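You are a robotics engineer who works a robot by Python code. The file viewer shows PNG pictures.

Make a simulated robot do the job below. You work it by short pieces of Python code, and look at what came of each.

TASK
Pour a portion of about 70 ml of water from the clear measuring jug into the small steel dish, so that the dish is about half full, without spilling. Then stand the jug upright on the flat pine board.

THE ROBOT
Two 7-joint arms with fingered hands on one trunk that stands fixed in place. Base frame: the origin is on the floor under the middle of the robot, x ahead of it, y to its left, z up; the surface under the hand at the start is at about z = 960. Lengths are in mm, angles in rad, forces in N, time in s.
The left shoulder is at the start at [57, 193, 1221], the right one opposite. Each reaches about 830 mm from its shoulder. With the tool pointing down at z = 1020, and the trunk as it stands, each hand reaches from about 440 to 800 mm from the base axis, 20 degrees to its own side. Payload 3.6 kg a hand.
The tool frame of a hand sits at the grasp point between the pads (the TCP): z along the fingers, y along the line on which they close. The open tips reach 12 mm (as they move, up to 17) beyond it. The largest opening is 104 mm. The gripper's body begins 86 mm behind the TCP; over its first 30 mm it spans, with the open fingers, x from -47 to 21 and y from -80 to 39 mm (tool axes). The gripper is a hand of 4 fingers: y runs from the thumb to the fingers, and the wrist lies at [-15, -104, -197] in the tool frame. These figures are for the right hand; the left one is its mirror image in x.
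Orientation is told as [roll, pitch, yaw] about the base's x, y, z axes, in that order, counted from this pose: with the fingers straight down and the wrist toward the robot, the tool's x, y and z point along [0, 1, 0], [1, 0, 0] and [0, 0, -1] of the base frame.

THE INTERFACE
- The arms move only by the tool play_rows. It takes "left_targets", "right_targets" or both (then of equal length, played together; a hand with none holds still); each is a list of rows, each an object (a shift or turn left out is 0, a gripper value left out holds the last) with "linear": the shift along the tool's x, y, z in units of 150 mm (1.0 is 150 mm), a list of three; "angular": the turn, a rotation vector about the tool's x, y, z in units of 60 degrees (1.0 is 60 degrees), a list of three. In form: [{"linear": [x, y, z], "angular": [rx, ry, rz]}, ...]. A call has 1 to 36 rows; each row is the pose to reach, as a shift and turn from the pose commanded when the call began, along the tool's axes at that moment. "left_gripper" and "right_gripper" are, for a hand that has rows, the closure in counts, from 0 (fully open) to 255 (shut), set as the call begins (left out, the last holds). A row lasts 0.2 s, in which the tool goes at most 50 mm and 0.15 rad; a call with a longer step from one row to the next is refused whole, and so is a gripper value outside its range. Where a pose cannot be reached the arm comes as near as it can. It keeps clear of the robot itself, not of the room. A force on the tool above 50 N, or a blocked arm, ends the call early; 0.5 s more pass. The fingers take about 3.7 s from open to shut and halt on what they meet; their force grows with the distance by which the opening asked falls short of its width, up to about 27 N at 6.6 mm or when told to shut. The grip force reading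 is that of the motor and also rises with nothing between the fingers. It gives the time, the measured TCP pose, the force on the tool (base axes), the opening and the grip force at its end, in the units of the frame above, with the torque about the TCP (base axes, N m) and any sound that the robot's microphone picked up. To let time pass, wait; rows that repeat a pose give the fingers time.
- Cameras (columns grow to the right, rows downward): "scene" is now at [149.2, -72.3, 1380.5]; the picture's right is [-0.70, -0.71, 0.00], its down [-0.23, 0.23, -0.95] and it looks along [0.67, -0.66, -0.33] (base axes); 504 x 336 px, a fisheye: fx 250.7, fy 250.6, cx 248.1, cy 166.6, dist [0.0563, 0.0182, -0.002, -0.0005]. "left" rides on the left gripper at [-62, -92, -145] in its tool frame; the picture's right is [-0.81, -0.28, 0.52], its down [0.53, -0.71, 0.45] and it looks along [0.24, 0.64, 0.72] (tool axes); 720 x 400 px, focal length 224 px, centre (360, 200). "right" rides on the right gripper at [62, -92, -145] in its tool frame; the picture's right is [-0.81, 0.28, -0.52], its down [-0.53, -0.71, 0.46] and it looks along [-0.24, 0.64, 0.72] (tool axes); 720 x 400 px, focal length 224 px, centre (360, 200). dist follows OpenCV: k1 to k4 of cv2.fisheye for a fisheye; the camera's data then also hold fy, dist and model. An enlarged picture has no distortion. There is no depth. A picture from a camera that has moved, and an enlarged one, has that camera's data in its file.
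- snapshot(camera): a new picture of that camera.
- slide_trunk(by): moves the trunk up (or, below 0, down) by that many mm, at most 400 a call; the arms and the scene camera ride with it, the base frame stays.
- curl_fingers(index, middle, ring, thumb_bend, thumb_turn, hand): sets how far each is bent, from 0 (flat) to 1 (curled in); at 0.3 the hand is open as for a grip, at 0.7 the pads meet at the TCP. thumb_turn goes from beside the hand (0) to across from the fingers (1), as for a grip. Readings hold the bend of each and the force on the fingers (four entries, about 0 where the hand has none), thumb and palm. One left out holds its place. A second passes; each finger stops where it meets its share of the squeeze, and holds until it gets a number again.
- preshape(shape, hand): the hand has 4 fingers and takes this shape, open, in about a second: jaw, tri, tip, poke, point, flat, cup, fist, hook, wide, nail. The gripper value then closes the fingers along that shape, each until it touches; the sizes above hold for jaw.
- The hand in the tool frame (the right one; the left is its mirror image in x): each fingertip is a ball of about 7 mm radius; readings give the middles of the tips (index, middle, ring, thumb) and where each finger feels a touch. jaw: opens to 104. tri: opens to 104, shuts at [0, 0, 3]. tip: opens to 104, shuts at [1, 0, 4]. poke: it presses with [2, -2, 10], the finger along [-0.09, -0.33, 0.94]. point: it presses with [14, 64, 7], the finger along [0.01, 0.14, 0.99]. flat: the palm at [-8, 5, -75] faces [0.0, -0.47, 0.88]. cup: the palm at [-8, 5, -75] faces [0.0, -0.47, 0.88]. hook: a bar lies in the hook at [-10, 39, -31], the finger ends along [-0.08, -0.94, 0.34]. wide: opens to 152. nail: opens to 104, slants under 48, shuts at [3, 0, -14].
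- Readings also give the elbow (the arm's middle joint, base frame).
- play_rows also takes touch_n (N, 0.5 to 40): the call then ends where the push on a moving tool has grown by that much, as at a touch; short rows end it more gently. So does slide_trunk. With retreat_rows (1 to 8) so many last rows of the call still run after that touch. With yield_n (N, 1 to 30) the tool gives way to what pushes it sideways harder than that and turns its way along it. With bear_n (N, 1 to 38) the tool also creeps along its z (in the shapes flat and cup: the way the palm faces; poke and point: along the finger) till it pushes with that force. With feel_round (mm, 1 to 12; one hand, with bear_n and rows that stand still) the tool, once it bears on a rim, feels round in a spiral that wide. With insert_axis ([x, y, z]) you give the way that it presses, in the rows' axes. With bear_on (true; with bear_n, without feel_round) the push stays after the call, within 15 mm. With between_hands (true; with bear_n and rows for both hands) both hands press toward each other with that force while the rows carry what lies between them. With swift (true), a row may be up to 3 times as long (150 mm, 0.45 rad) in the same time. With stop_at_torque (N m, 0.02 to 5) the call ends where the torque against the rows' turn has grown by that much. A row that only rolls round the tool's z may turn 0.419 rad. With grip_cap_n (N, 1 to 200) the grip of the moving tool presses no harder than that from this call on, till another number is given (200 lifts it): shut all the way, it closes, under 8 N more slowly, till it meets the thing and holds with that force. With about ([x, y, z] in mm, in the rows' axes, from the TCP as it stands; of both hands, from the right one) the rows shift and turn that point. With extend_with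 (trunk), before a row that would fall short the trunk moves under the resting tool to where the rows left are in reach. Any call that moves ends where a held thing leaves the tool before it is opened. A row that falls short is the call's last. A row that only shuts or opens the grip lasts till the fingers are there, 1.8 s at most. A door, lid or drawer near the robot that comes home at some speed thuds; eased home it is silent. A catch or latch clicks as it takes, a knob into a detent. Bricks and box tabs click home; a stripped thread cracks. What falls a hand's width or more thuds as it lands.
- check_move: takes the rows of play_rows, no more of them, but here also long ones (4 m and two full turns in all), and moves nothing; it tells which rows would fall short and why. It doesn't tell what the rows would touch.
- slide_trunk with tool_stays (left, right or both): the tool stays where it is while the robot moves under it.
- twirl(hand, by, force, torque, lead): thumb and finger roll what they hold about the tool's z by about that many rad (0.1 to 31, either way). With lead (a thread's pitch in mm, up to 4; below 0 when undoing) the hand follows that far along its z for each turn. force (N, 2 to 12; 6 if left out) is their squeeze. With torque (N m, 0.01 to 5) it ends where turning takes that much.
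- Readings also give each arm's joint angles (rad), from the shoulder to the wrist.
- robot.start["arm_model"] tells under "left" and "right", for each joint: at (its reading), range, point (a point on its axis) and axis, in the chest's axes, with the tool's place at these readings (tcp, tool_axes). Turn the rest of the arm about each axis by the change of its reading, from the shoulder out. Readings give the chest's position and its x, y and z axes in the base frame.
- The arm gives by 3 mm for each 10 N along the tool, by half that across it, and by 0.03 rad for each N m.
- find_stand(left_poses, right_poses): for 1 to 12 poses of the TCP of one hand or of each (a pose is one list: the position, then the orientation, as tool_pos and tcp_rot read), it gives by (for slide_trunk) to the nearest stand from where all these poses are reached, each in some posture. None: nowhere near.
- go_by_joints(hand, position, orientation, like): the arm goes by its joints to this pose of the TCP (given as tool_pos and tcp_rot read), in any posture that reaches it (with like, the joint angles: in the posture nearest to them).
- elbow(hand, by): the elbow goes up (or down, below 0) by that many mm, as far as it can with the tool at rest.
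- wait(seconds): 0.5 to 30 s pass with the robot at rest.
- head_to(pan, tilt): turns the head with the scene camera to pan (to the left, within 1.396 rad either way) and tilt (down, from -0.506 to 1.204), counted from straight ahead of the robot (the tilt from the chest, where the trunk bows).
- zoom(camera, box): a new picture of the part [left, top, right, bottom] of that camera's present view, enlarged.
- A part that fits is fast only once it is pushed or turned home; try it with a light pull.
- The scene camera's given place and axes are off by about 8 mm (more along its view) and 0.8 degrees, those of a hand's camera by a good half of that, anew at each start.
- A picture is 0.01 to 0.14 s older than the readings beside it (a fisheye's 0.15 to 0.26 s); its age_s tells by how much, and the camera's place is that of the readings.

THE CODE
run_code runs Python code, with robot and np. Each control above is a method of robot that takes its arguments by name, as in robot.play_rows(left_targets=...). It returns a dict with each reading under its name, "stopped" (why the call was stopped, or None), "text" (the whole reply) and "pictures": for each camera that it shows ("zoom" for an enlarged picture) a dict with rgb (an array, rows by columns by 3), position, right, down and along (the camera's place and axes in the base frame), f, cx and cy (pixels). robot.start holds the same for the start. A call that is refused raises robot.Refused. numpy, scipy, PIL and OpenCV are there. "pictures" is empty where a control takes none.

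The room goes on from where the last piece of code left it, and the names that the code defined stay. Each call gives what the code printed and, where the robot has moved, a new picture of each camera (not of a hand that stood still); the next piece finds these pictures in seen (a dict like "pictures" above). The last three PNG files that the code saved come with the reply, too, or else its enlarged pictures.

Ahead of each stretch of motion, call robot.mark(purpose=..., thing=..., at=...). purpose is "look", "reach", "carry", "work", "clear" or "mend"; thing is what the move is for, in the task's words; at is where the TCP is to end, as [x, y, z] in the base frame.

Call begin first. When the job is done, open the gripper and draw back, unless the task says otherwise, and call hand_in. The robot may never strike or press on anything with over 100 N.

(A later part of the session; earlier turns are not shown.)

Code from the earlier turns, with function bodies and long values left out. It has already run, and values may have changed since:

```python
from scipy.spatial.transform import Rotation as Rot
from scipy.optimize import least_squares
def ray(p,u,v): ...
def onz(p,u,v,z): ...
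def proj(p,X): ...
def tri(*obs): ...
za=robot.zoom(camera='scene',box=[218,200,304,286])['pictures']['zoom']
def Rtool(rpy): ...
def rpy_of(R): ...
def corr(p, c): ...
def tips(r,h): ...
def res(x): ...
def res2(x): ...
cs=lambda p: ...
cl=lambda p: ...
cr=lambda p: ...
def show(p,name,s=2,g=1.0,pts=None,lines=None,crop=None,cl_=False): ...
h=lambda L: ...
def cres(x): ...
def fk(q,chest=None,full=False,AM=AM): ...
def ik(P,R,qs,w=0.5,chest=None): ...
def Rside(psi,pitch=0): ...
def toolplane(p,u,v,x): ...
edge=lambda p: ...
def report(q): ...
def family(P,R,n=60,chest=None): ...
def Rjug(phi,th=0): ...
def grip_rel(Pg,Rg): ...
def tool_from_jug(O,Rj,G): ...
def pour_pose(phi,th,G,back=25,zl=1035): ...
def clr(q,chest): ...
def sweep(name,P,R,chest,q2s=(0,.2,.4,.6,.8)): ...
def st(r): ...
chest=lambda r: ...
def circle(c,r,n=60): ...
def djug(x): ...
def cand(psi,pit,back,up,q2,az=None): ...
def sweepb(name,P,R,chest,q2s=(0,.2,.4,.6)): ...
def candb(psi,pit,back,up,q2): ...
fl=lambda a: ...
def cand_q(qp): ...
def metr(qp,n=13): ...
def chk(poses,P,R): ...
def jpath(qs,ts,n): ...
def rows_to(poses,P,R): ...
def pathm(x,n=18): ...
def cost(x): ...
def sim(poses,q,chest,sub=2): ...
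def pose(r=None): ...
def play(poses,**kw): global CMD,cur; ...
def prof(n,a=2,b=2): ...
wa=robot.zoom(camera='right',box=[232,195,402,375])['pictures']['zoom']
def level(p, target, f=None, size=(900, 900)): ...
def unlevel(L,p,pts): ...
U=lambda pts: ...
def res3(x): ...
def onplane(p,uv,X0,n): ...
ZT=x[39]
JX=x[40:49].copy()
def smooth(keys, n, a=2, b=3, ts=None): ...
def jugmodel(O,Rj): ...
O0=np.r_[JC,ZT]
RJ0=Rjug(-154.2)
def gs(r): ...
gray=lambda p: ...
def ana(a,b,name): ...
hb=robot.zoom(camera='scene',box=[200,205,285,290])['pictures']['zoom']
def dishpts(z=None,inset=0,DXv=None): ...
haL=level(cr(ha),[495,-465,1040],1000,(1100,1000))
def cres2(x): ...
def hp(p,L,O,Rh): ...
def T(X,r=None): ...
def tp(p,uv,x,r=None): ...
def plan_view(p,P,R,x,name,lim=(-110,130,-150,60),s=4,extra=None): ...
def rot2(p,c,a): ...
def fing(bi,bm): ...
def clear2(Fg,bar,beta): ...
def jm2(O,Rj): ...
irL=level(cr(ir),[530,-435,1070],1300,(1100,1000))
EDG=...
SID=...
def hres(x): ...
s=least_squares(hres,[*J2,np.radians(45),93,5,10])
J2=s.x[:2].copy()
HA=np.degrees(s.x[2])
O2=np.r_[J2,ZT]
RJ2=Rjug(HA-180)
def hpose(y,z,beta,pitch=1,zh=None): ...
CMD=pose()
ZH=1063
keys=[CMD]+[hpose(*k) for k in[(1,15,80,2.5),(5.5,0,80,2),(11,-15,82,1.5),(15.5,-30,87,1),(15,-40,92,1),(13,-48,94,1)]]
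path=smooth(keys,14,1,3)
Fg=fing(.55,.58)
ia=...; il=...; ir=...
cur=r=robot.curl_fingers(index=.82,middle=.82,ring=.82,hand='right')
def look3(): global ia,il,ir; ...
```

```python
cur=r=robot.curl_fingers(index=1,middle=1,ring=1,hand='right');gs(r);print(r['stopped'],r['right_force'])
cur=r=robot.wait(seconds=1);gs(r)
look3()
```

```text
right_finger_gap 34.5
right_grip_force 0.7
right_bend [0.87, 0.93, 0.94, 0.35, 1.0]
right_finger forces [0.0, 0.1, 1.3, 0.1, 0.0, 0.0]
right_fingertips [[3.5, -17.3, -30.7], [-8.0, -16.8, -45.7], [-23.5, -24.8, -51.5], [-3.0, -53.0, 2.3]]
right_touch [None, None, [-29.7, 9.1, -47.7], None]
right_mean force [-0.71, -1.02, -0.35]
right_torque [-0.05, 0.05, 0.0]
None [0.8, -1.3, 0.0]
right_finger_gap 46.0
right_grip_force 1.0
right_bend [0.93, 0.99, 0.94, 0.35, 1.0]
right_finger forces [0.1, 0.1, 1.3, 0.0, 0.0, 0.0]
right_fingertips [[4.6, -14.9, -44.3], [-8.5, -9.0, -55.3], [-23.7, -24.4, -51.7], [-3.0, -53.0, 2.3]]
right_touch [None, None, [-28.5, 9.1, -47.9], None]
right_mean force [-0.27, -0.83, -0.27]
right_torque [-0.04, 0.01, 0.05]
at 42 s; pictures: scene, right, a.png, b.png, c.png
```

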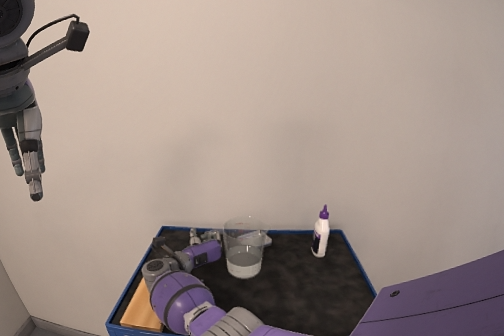

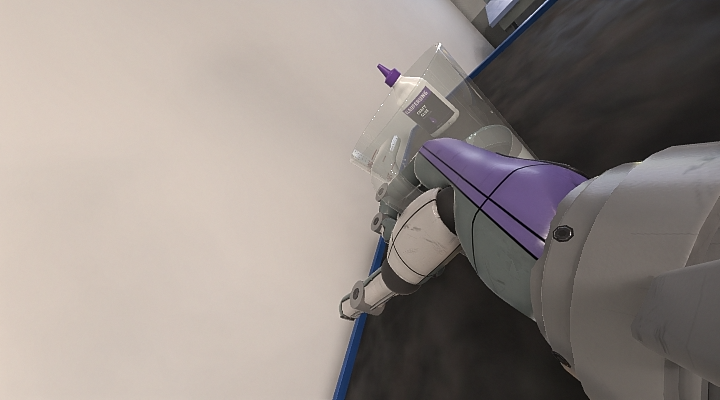

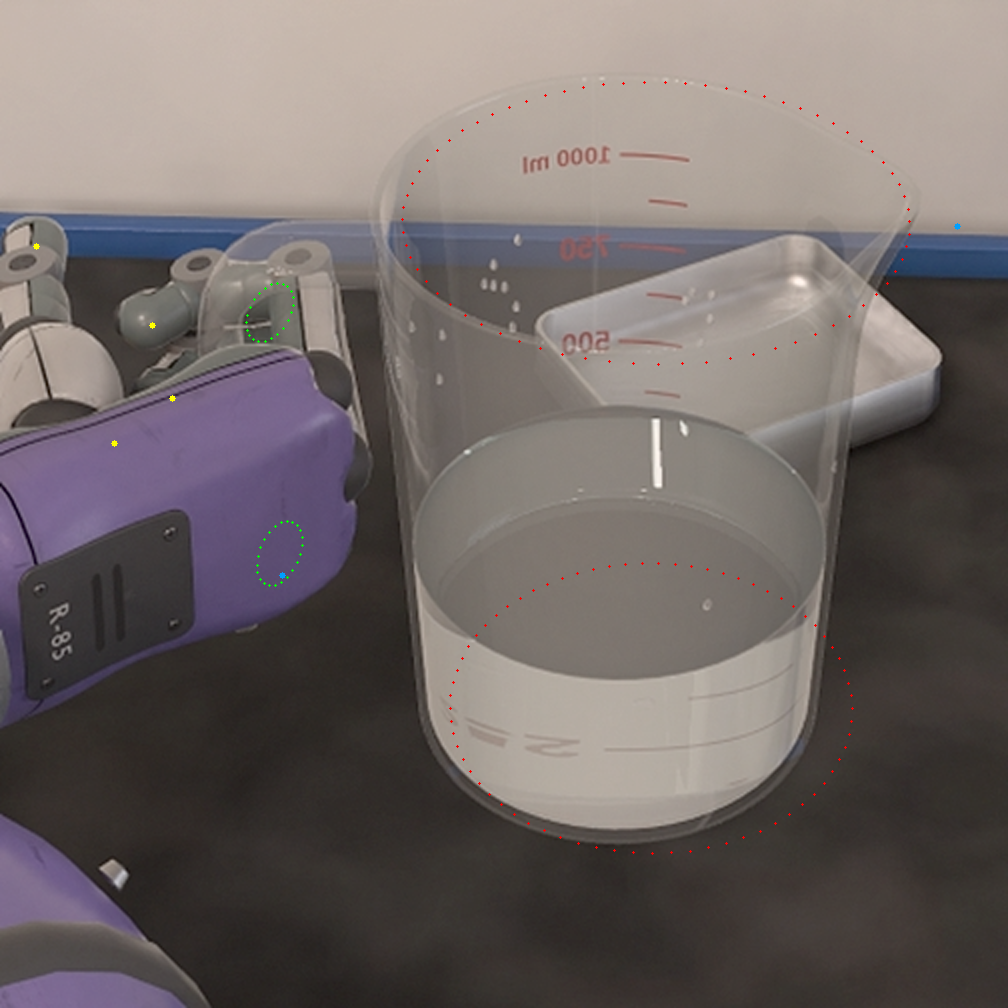

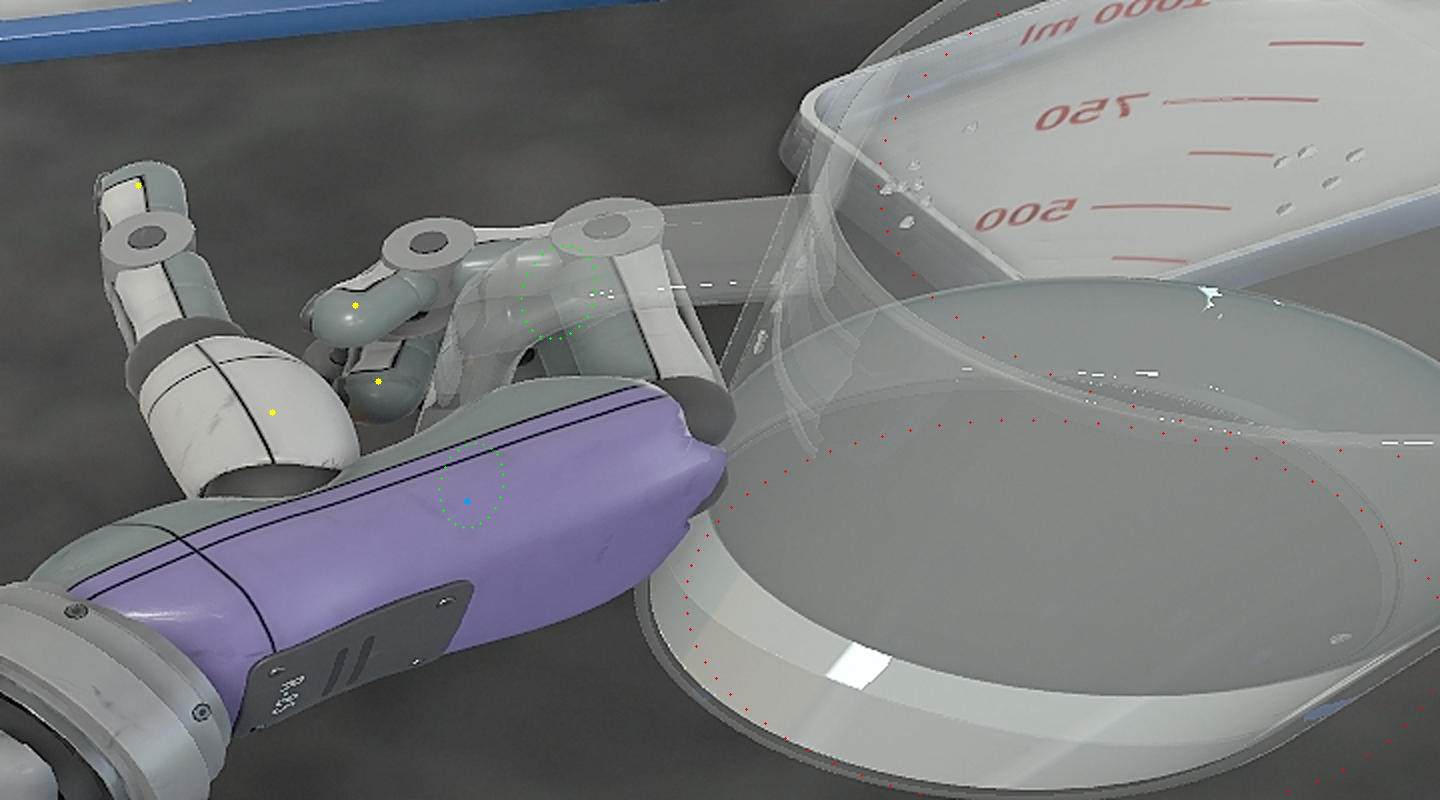

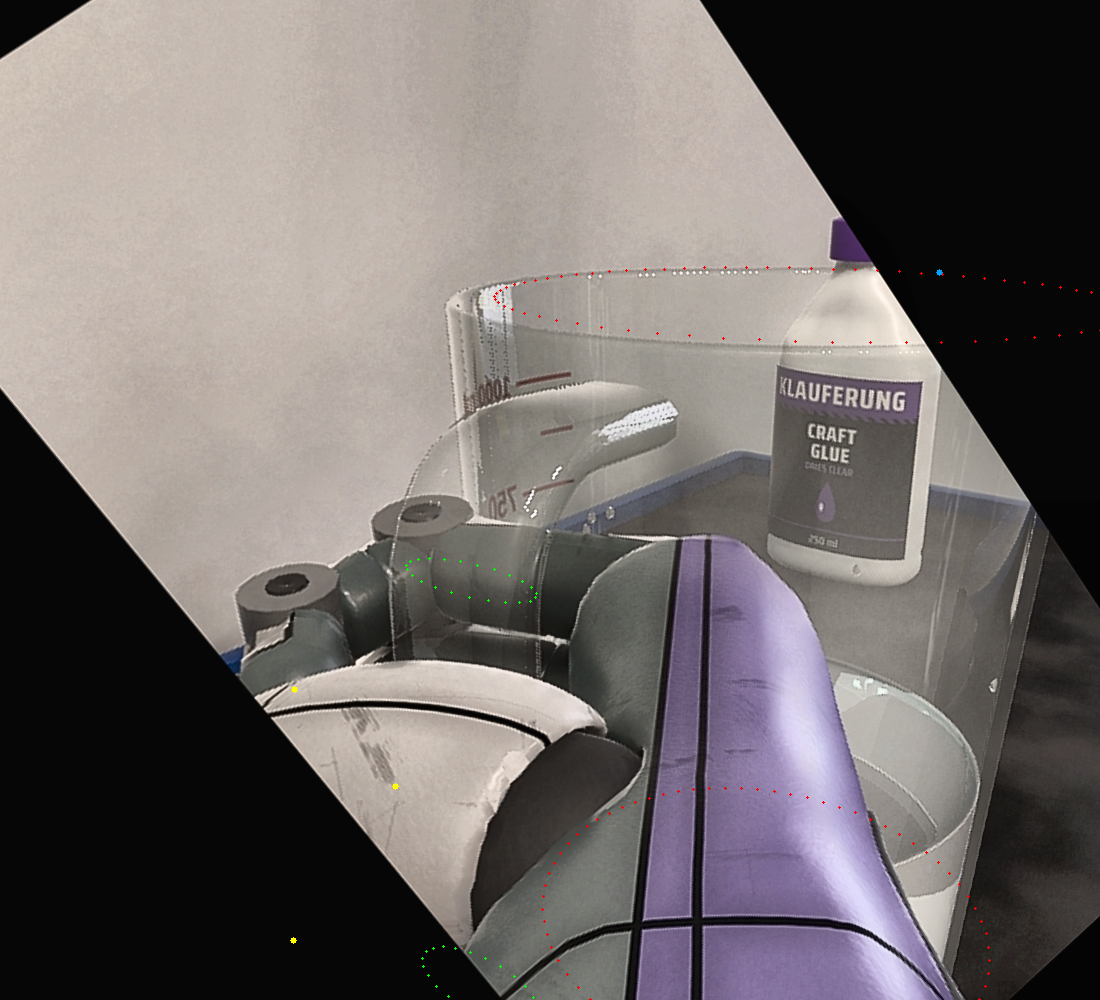

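```python
cur=r=robot.wait(seconds=1.5);gs(r)
```

```text
right_finger_gap 63.5
right_grip_force 4.0
right_bend [1.0, 1.0, 0.95, 0.35, 1.0]
right_finger forces [4.9, 0.1, 3.3, 0.0, 0.1, 0.1]
right_fingertips [[6.0, -4.9, -57.6], [-9.3, -7.8, -57.8], [-24.3, -24.7, -53.7], [-3.0, -53.0, 2.3]]
right_touch [[5.1, 0.1, -52.0], None, [-29.2, 10.1, -49.9], None]
right_mean force [0.18, 0.43, -0.19]
right_torque [-0.1, 0.08, -0.06]
at 44 s; pictures: scene, right
```

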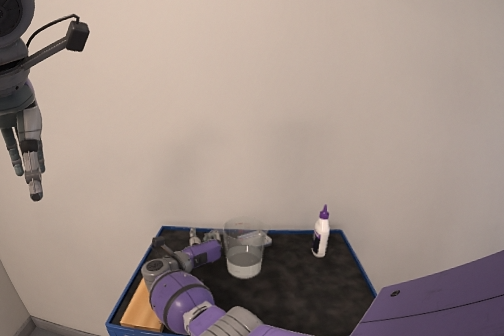

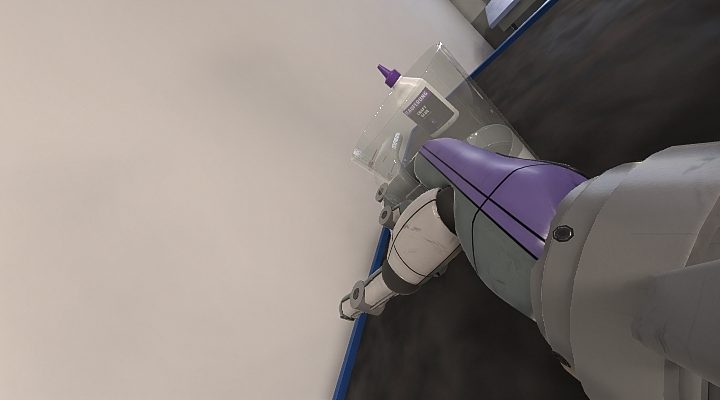

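```python
def about(Pz,R,c,rv,shift=(0,0,0)):
    Q=Rot.from_rotvec(rv).as_matrix();return c+Q@(Pz-c)+np.array(shift,float),Q@R
P,R=CMD;cbar=P+R@[0,5,-51];ax=Rjug(-131)[:,1]
path=[about(P,R,cbar,-np.radians(10)*t*ax,[0,0,35*t]) for t in prof(12,3,3)]
print(chk(path,*CMD))
robot.mark(purpose='carry',thing='clear measuring jug',at=fl(path[-1][0]))
r=play(path,grip_cap_n=200);gs(r)
cur=r=robot.wait(seconds=1.5);gs(r)
ja=robot.zoom(camera='scene',box=[185,195,280,290])['pictures']['zoom']
jl=robot.zoom(camera='left',box=[590,70,720,225])['pictures']['zoom']
jr=robot.zoom(camera='right',box=[335,30,560,240])['pictures']['zoom']
jrL=level(cr(jr),[505,-465,1080],750,(1100,1000))
show(cs(ja),'a.png',2,.8,cl_=True);show(cl(jl),'b.png',2,.7,cl_=True);show(jrL,'c.png',1,.9,cl_=True)
```

```text
every row is in reach
t 46.7 stop None err [-0.7 -0.6 -1.3] [-0.004 -0.012  0.003] q [0.915, 0.127, -0.171, 0.771, 1.67, 1.422, -0.073] F [-0.6, -0.3, -5.0]
right_finger_gap 59.9
right_grip_force 9.7
right_bend [0.97, 0.99, 0.98, 0.35, 1.0]
right_finger forces [11.9, 7.7, 0.1, 0.1, 0.0, 0.0]
right_fingertips [[2.9, -5.7, -53.9], [-10.3, -5.0, -56.2], [-23.8, -25.3, -61.2], [-3.0, -53.0, 2.3]]
right_touch [[15.5, 24.7, -57.2], [-11.9, -1.1, -56.2], None, None]
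right_torque [0.1, -0.55, -0.01]
right_finger_gap 66.7
right_grip_force 2.3
right_bend [1.0, 1.0, 0.98, 0.35, 1.0]
right_finger forces [3.4, 1.4, 0.0, 0.1, 0.1, 0.4]
right_fingertips [[8.1, -5.4, -61.9], [-8.3, -10.5, -59.7], [-23.8, -25.3, -61.2], [-3.0, -53.0, 2.3]]
right_touch [[15.2, 19.5, -60.8], [-9.7, -4.3, -57.9], None, None]
right_mean force [-0.27, -0.21, -3.32]
right_torque [-0.06, -0.23, -0.03]
at 48 s; pictures: scene, right, a.png, b.png, c.png
```

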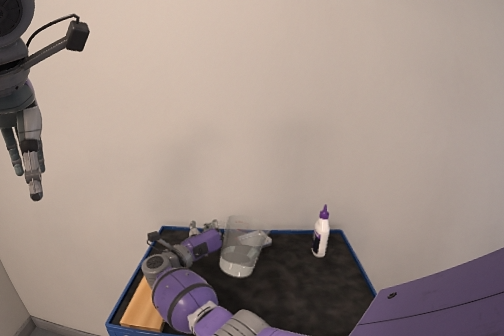

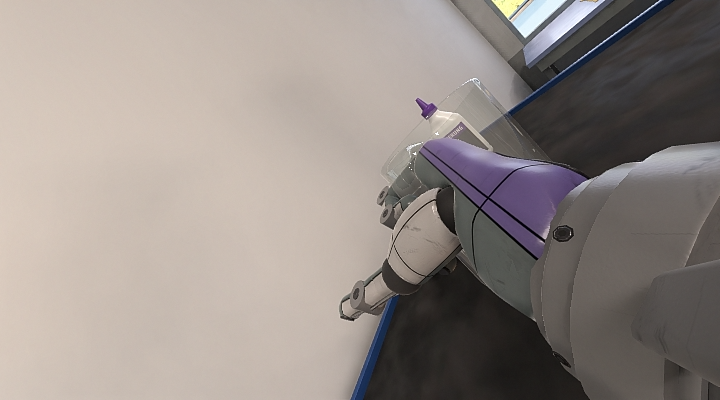

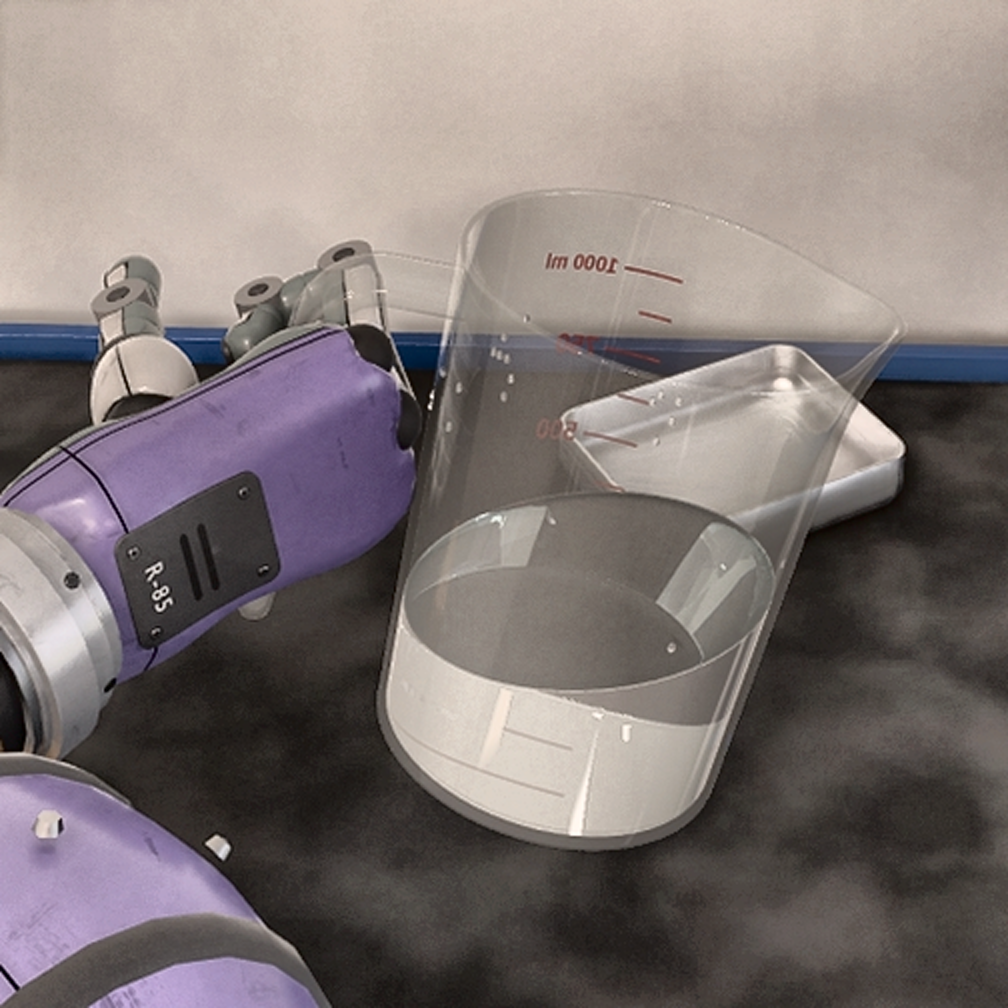

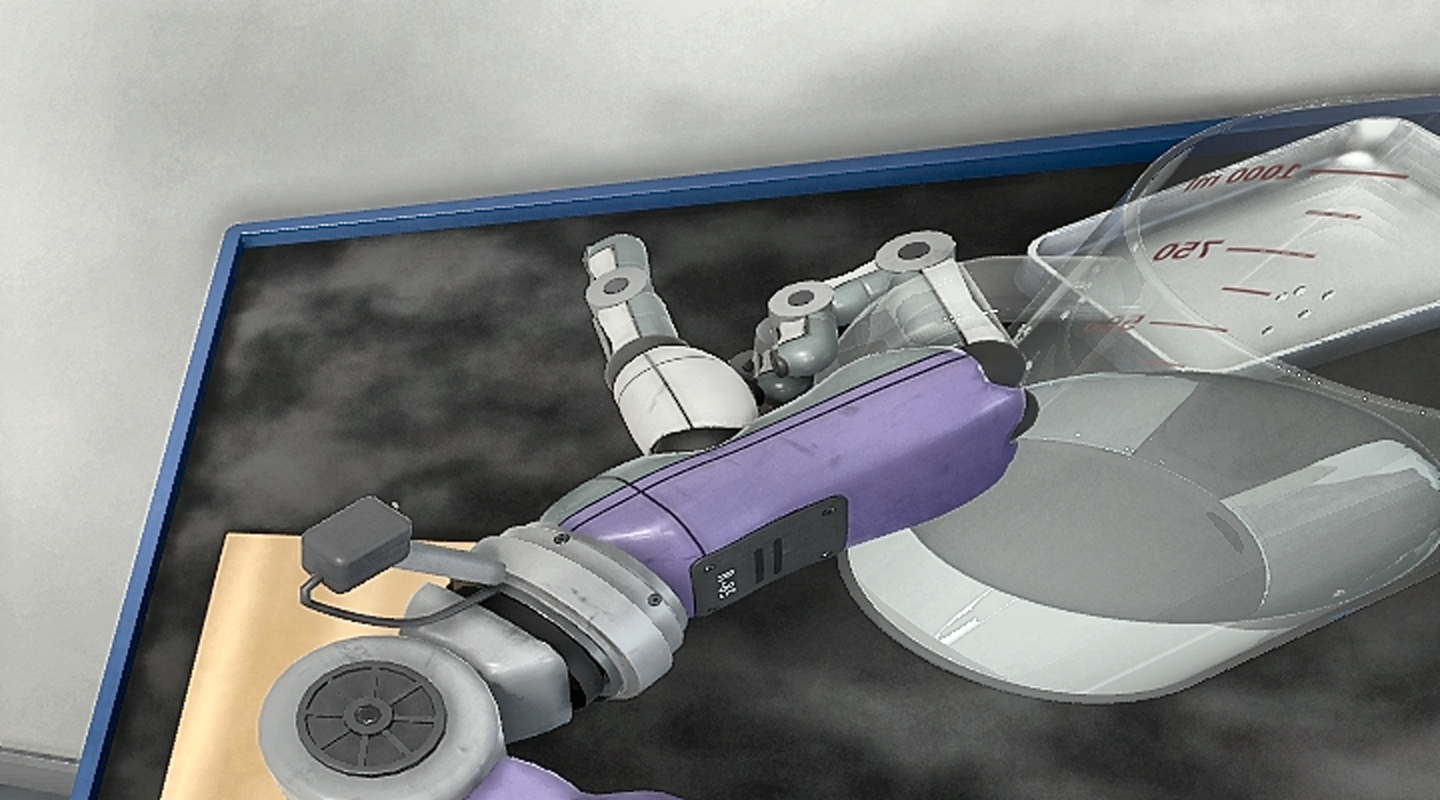

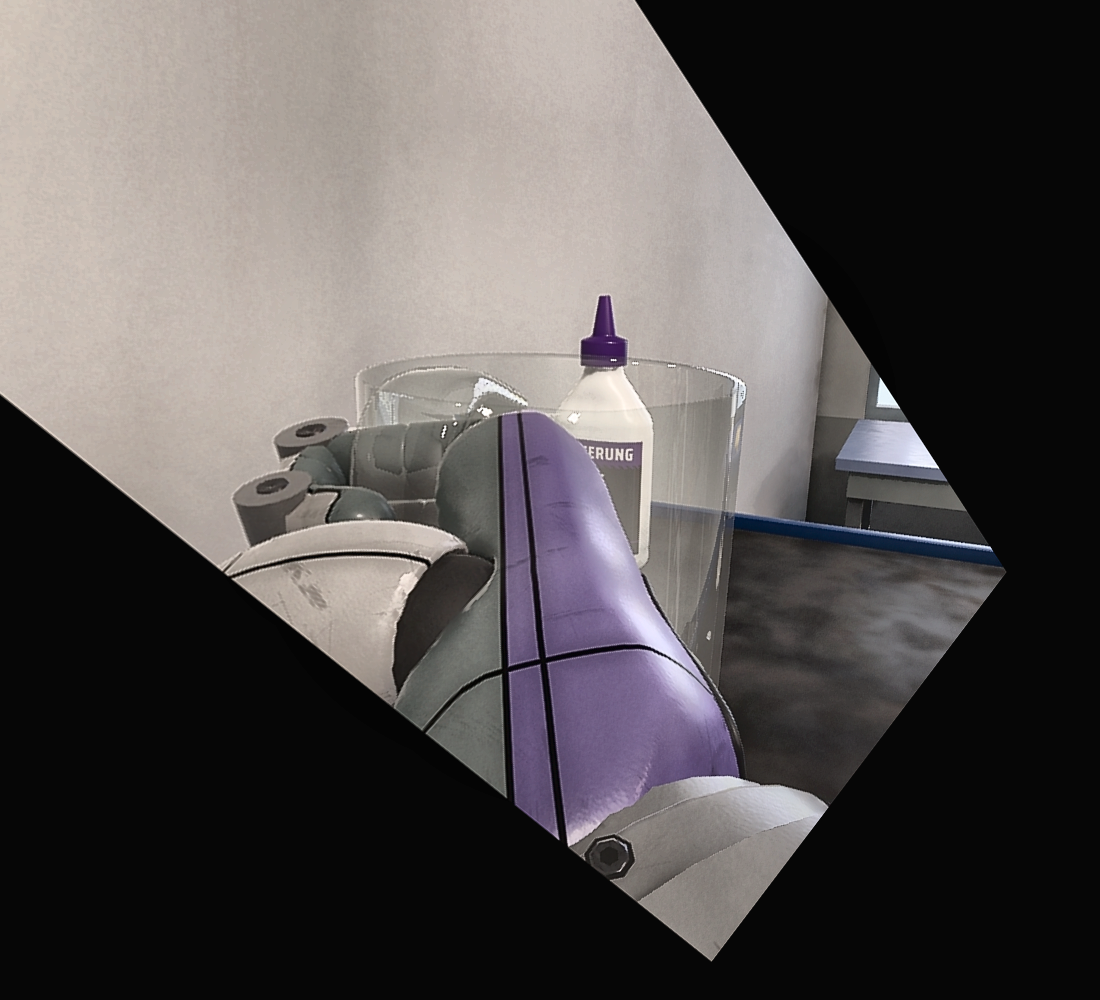

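```python
Rout=lambda z:JX[7]+(JX[8]-JX[7])*z/144
def onwall(p,uv,O,Rj,far=True):
    o,d=ray(p,*uv);o=(o-O)@Rj;d=d@Rj;t0=-o@d;ts=np.arange(t0-250,t0+150,.1);Xs=o+ts[:,None]*d;e=np.linalg.norm(Xs[:,:2],axis=1)-Rout(Xs[:,2]);i=np.where(e<0)[0][-1 if far else 0];X=Xs[i]
    return round(np.degrees(np.arctan2(X[1],X[0])),1),round(X[2],1)
for p,L,O,Rj in[(haL,[(470,266),(532,262),(475,356),(534,352),(481,446)],O2,RJ2),(cs(hb),h([(586,211),(651,220),(584,298),(645,307),(581,389)]),O2,RJ2),(irL,[(528,356),(587,350),(531,460),(588,451)],O2,RJ2),(cr(wa),U([(589,288),(650,293),(588,376),(645,381),(586,464)]),O0,RJ0),(cs(za),h([(633,172),(703,193),(625,276),(694,300),(617,386)]),O0,RJ0)]:
    print([tuple(map(float,onwall(p,uv,O,Rj))) for uv in L])
```

```text
[(87.8, 119.8), (69.8, 119.7), (87.8, 94.0), (69.6, 93.6), (87.5, 66.3)]
[(86.5, 119.6), (68.2, 120.1), (86.5, 93.3), (68.8, 93.6), (86.9, 65.2)]
[(88.6, 119.3), (70.9, 119.1), (89.1, 93.6), (71.1, 93.4)]
[(83.5, 117.9), (65.5, 118.2), (83.2, 91.9), (65.4, 92.5), (83.2, 64.4)]
[(84.0, 119.9), (66.4, 120.6), (84.2, 93.9), (66.0, 94.3), (84.3, 65.8)]
at 48 s; pictures: none, as the robot has not moved
```

```python
HJ=JX[3]-ZT
def wallpt(a,z): a=np.radians(a);return np.array([Rout(z)*np.cos(a),Rout(z)*np.sin(a),z])
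FEAT={'1000a':wallpt(85.7,119.6),'1000b':wallpt(67.7,119.7),'750a':wallpt(85.7,93.6),'750b':wallpt(67.7,93.6),'500a':wallpt(85.7,65.6),'500b':wallpt(67.7,65.6),'hend':np.array([-92.5,0,34]),'lip':np.array([71,0,HJ-.5])}
tt=np.linspace(-np.pi,np.pi,721);rr=JX[2]+11.5*np.exp(-(np.degrees(tt)/18)**2)
RIMC=np.c_[rr*np.cos(tt),rr*np.sin(tt),0*tt+HJ];BOTC=np.c_[JX[4]*np.cos(tt),JX[4]*np.sin(tt),0*tt+1]
def curve_d(C,o,d):
    V=C-o;V=V-np.outer(V@d,d);i=min(max(np.argmin((V**2).sum(1)),1),len(C)-2);t=V[i+1]-V[i-1];n=np.cross(t,d);return V[i]@n/np.linalg.norm(n)
def fitjug(obs,O,Rj,prior=(.02,1.)):
    rays=[(k,*ray(p,*uv)) for p,k,L in obs for uv in L]
    def f(x):
        Rn=Rot.from_rotvec(x[3:]).as_matrix()@Rj;On=O+x[:3];r=[]
        for k,o,d in rays:
            o=(o-On)@Rn;d=d@Rn
            if k=='rim': r.append(curve_d(RIMC,o,d))
            elif k=='bot': r.append(curve_d(BOTC,o,d))
            elif k=='side':
                t=-o[:2]@d[:2]/(d[:2]@d[:2]);X=o+t*d;r.append(np.linalg.norm(X[:2])-Rout(X[2]))
            else: r+=list(np.cross(FEAT[k]-o,d))
        return np.r_[r,prior[0]*x[:3],prior[1]*x[3:]]
    s=least_squares(f,np.zeros(6),x_scale=[1,1,1,.01,.01,.01],loss='soft_l1');Rn=Rot.from_rotvec(s.x[3:]).as_matrix()@Rj;On=O+s.x[:3]
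    print('rms',s.fun[:-6].std().round(2),'max',np.abs(s.fun[:-6]).max().round(1));desc(On,Rn);return On,Rn
def desc(O,Rj,r=None):
    P,R=pose(r);yaw,tilt,roll=Rot.from_matrix(Rj).as_euler('ZXY',degrees=True)[[0,2,1]]
    print('O',O.round(1),'yaw %.1f tilt %.1f sideroll %.1f total tilt %.1f'%(yaw,tilt,roll,np.degrees(np.arccos(Rj[2,2]))),'lowest',(O+BOTC@Rj.T)[:,2].min().round(1),'lip',(O+Rj@FEAT['lip']).round(1))
    Rl=np.array([[0,1,0],[0,0,1],[1,0,0]])@R.T@Rj
    print('  in hand: corner',((O+Rj@[-85,0,122]-P)@R).round(1),'yaw,side,sag',Rot.from_matrix(Rl).as_euler('ZXY',degrees=True).round(1))
A,B=cs(ja),cl(jl)
obs=[(A,'rim',h([(459,250),(490,203),(570,188),(660,202),(760,235),(550,346),(660,381)])),(A,'bot',h([(385,745),(440,800),(520,838),(590,851),(660,838),(700,808)])),
 (A,'side',h([(440,370),(405,550),(380,680),(815,505),(770,630),(725,760)])),(A,'1000a',h([(624,268)])),(A,'1000b',h([(683,282)])),(A,'750b',h([(660,361)])),(A,'500a',h([(584,433)])),(A,'lip',h([(905,325)])),(A,'hend',h([(257,604)])),
 (B,'1000a',h([(1309,171)])),(B,'1000b',h([(1409,177)])),(B,'750a',h([(1226,249)])),(B,'500a',h([(1150,323)])),(B,'bot',h([(840,570),(890,633),(1000,687),(1100,703),(1170,695)])),(B,'rim',h([(1140,172),(1230,116),(1350,95),(1190,318),(1340,392)])),
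 (jrL,'side',[(737,480),(722,660)]),(jrL,'rim',[(355,380),(430,356),(560,355),(700,368),(747,390)])]
OJ,RJ=fitjug(obs,O2+[15,15,18],Rjug(-130,18))
```

```text
rms 0.91 max 3.1
O [ 510.9 -444.6  974.4] yaw -122.2 tilt 14.7 sideroll -3.6 total tilt 15.1 lowest 962.2 lip [ 461.5 -537.2 1093.2]
  in hand: corner [ 13.2  23.4 -63.7] yaw,side,sag [11.3 -1.7 24.5]
at 48 s; pictures: none, as the robot has not moved
```

```python
P,R=CMD;c=OJ+RJ@[-85,0,122];ax=Rjug(-122)[:,1]
path=[about(P,R,c,-np.radians(5)*t*ax,[6*t,8*t,22*t]) for t in prof(9,3,3)]
print(chk(path,*CMD))
robot.mark(purpose='carry',thing='clear measuring jug',at=fl(path[-1][0]))
def rel(O,Rj): P,R=pose();return R.T@(O-P),R.T@Rj
def pred(Gr,PR=None): P,R=PR or pose();return P+R@Gr[0],R@Gr[1]
GR=rel(OJ,RJ)
r=play(path);gs(r)
cur=r=robot.wait(seconds=2.5);gs(r)
ja=robot.zoom(camera='scene',box=[180,185,275,280])['pictures']['zoom']
jl=robot.zoom(camera='left',box=[590,60,720,215])['pictures']['zoom']
jr=robot.zoom(camera='right',box=[345,50,560,220])['pictures']['zoom']
Op,Rp_=pred(GR);M=jugmodel(Op,Rp_)
jrL=level(cr(jr),Op+Rp_@[0,0,100],900,(900,800))
show(cs(ja),'a.png',2,.8,cl_=True,pts=M);show(cl(jl),'b.png',2,.7,cl_=True,pts=M);show(jrL,'c.png',1,.9,cl_=True,pts=M)
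```

```text
every row is in reach
t 49.6 stop stopped in row 2 (right hand): the held thing left the tool; the commanded pose is now the measured one err [ -5.2  -6.5 -21.9] [ 0.071 -0.071  0.002] q [0.923, 0.124, -0.171, 0.752, 1.667, 1.424, -0.054] F [0.0, 0.2, 0.2]
right_finger_gap 66.3
right_grip_force 2.9
right_bend [1.0, 1.0, 0.98, 0.35, 1.0]
right_finger forces [3.7, 1.6, 0.0, 0.0, 0.0, 1.1]
right_fingertips [[8.4, -4.7, -60.9], [-8.5, -7.2, -62.4], [-23.8, -25.3, -61.2], [-3.0, -53.0, 2.3]]
right_touch [[14.7, 19.0, -58.6], [-11.1, -3.0, -60.6], None, None]
right_torque [-0.05, -0.23, 0.02]
right_finger_gap 65.8
right_grip_force 2.7
right_bend [1.0, 1.0, 1.0, 0.35, 1.0]
right_finger forces [3.6, 2.4, 0.1, 0.0, 0.0, 0.1]
right_fingertips [[5.4, -6.5, -61.6], [-6.9, -9.3, -61.0], [-23.8, -23.4, -67.0], [-3.0, -53.0, 2.3]]
right_touch [[15.0, 19.9, -58.5], [-7.7, -4.6, -59.7], None, None]
right_mean force [-0.13, -0.15, -2.18]
right_torque [-0.06, -0.2, 0.0]
at 52 s; pictures: scene, a.png, b.png, c.png
```

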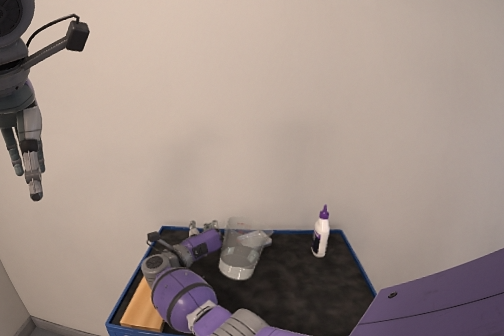

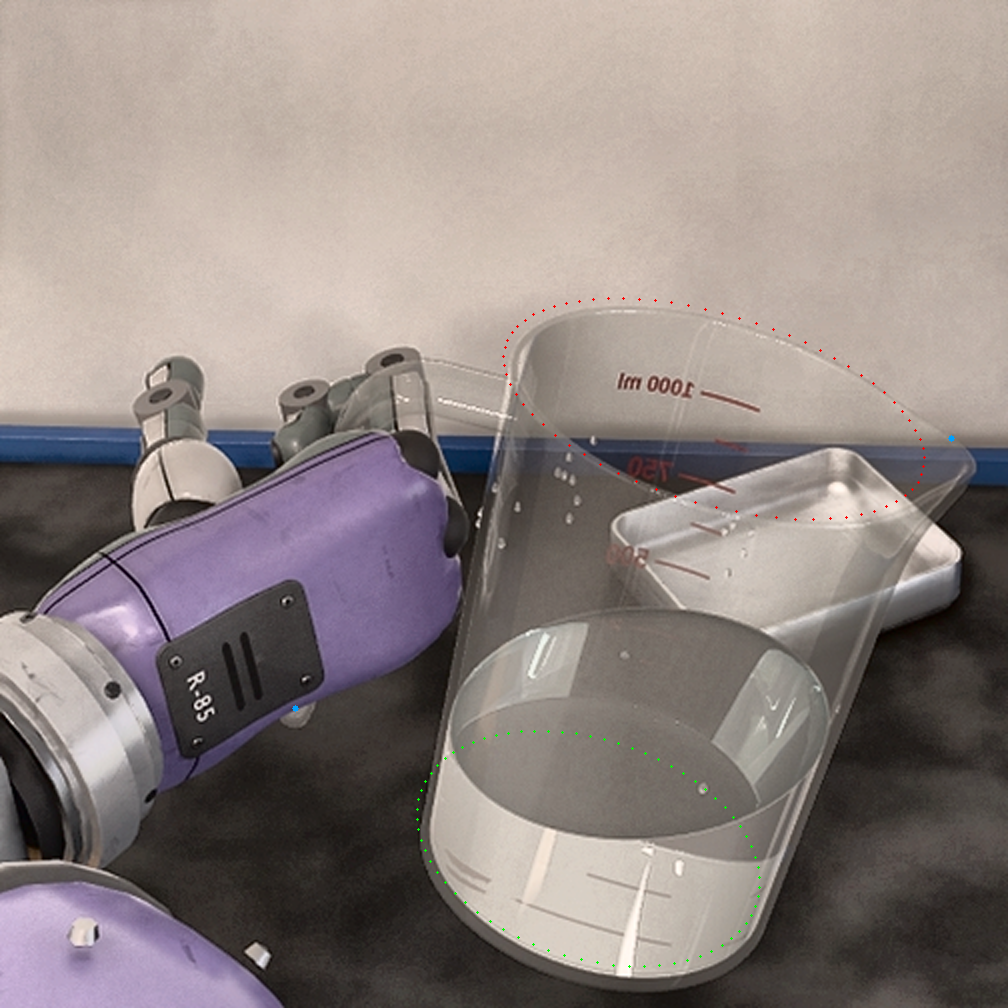

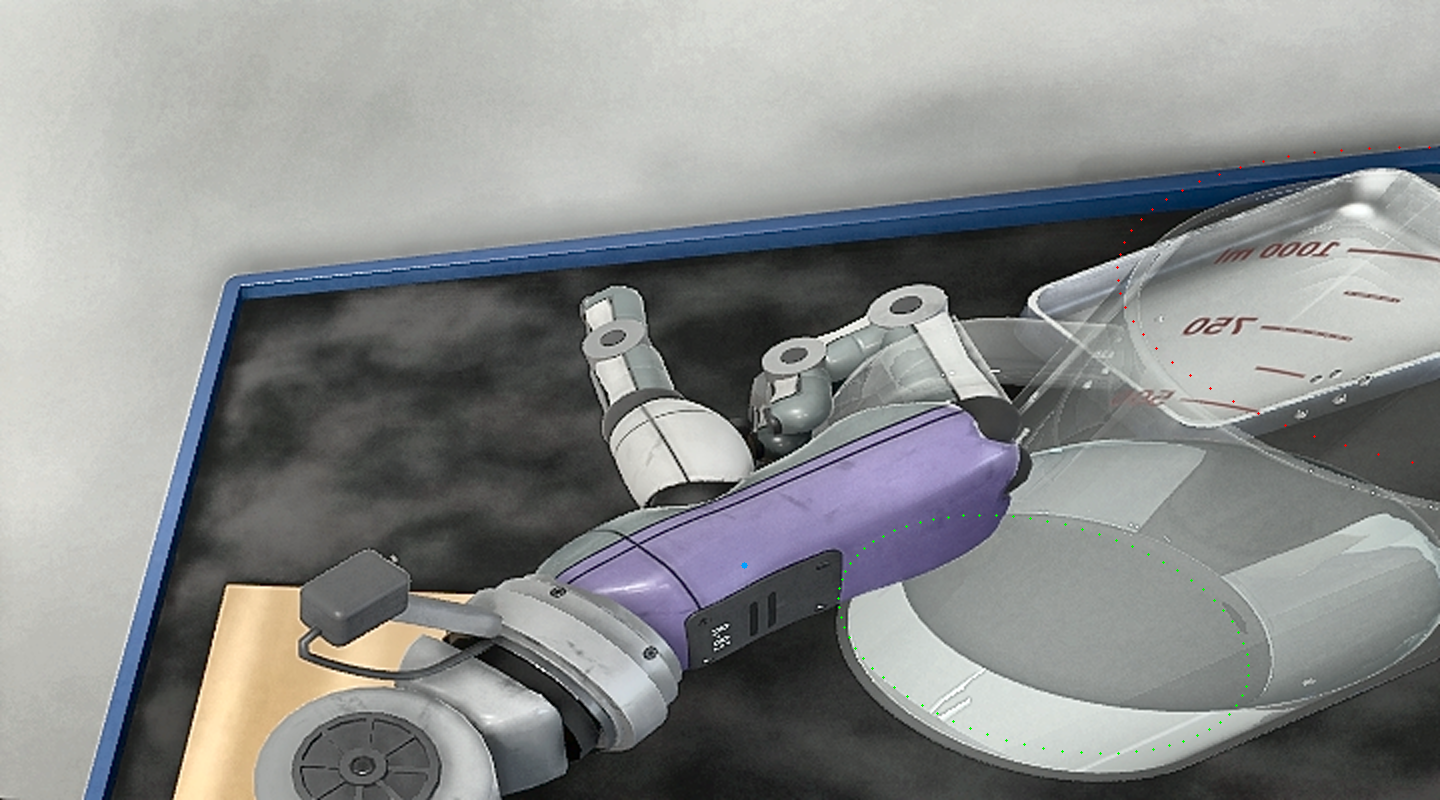

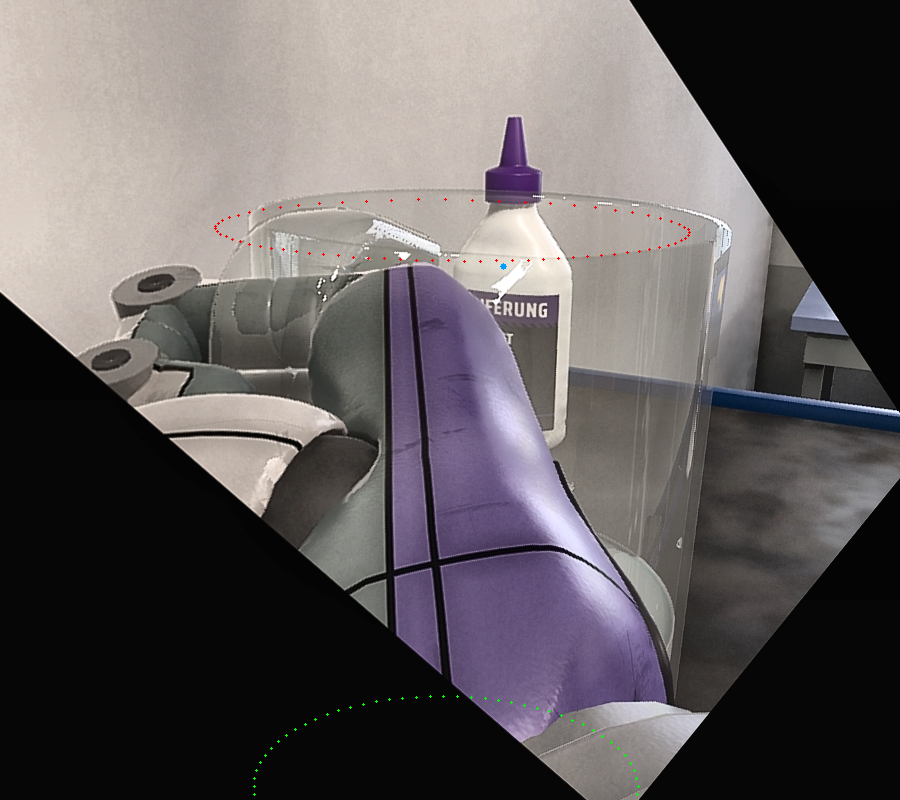

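```python
import re
def go(path,tries=3,**kw):
    while True:
        r=play(path,**kw)
        if r['stopped'] and 'left the tool' in r['stopped'] and tries>0 and sum(r['right_finger forces'])>2.5:
            tries-=1;P,R=pose()
            d=[np.linalg.norm(p-P)+200*Rot.from_matrix(q@R.T).magnitude() for p,q in path];path=path[min(int(np.argmin(d))+1,len(path)-1):]
        else: return r
CMD=pose();P,R=CMD;c=P+R@[13,23,-63];ax=Rjug(-126)[:,1]
path=[about(P,R,c,-np.radians(5)*t*ax,[6*t,8*t,24*t]) for t in prof(9,2,3)]
robot.mark(purpose='carry',thing='clear measuring jug',at=fl(path[-1][0]))
r=go(path);gs(r)
cur=r=robot.wait(seconds=2);gs(r)
ja=robot.zoom(camera='scene',box=[180,185,275,280])['pictures']['zoom']
jl=robot.zoom(camera='left',box=[590,60,720,215])['pictures']['zoom']
jr=robot.zoom(camera='right',box=[345,50,560,220])['pictures']['zoom']
Op,Rp_=pred(GR);M=jugmodel(Op,Rp_)
jrL=level(cr(jr),Op+Rp_@[0,0,100],900,(900,800))
show(cs(ja),'a.png',2,.8,cl_=True,pts=M);show(cl(jl),'b.png',2,.7,cl_=True,pts=M);show(jrL,'c.png',1,.9,cl_=True,pts=M)
```

```text
t 52.6 stop stopped in row 1 (right hand): the held thing left the tool; the commanded pose is now the measured one err [ -4.8  -6.8 -22.6] [ 0.073 -0.052 -0.   ] q [0.922, 0.126, -0.169, 0.756, 1.667, 1.422, -0.059] F [0.3, 0.5, 1.5]
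t 54.6 stop None err [-0.7  0.1 -0.3] [ 0.003 -0.002 -0.001] q [0.929, 0.129, -0.188, 0.791, 1.63, 1.431, -0.152] F [0.2, 1.0, -4.7]
right_finger_gap 62.8
right_grip_force 11.9
right_bend [0.99, 1.0, 1.0, 0.33, 1.0]
right_finger forces [12.0, 9.3, 0.0, 0.0, 0.0, 2.7]
right_fingertips [[4.8, -3.6, -57.4], [-11.1, -7.2, -58.9], [-23.8, -23.4, -67.0], [-10.0, -51.3, 3.4]]
right_touch [[14.7, 22.4, -58.4], [-13.9, -1.6, -60.1], None, None]
right_torque [0.1, -0.56, -0.03]
right_finger_gap 62.8
right_grip_force 12.9
right_bend [0.99, 1.0, 1.0, 0.33, 1.0]
right_finger forces [12.1, 9.8, 0.0, 0.1, 0.1, 3.1]
right_fingertips [[4.8, -3.6, -57.4], [-11.1, -7.2, -58.9], [-23.8, -23.4, -67.0], [-10.0, -51.3, 3.4]]
right_touch [[15.6, 23.1, -58.0], [-14.4, -2.6, -59.1], None, None]
right_mean force [0.08, -0.14, -5.02]
right_torque [0.07, -0.56, 0.01]
at 57 s; pictures: scene, right, a.png, b.png, c.png
```

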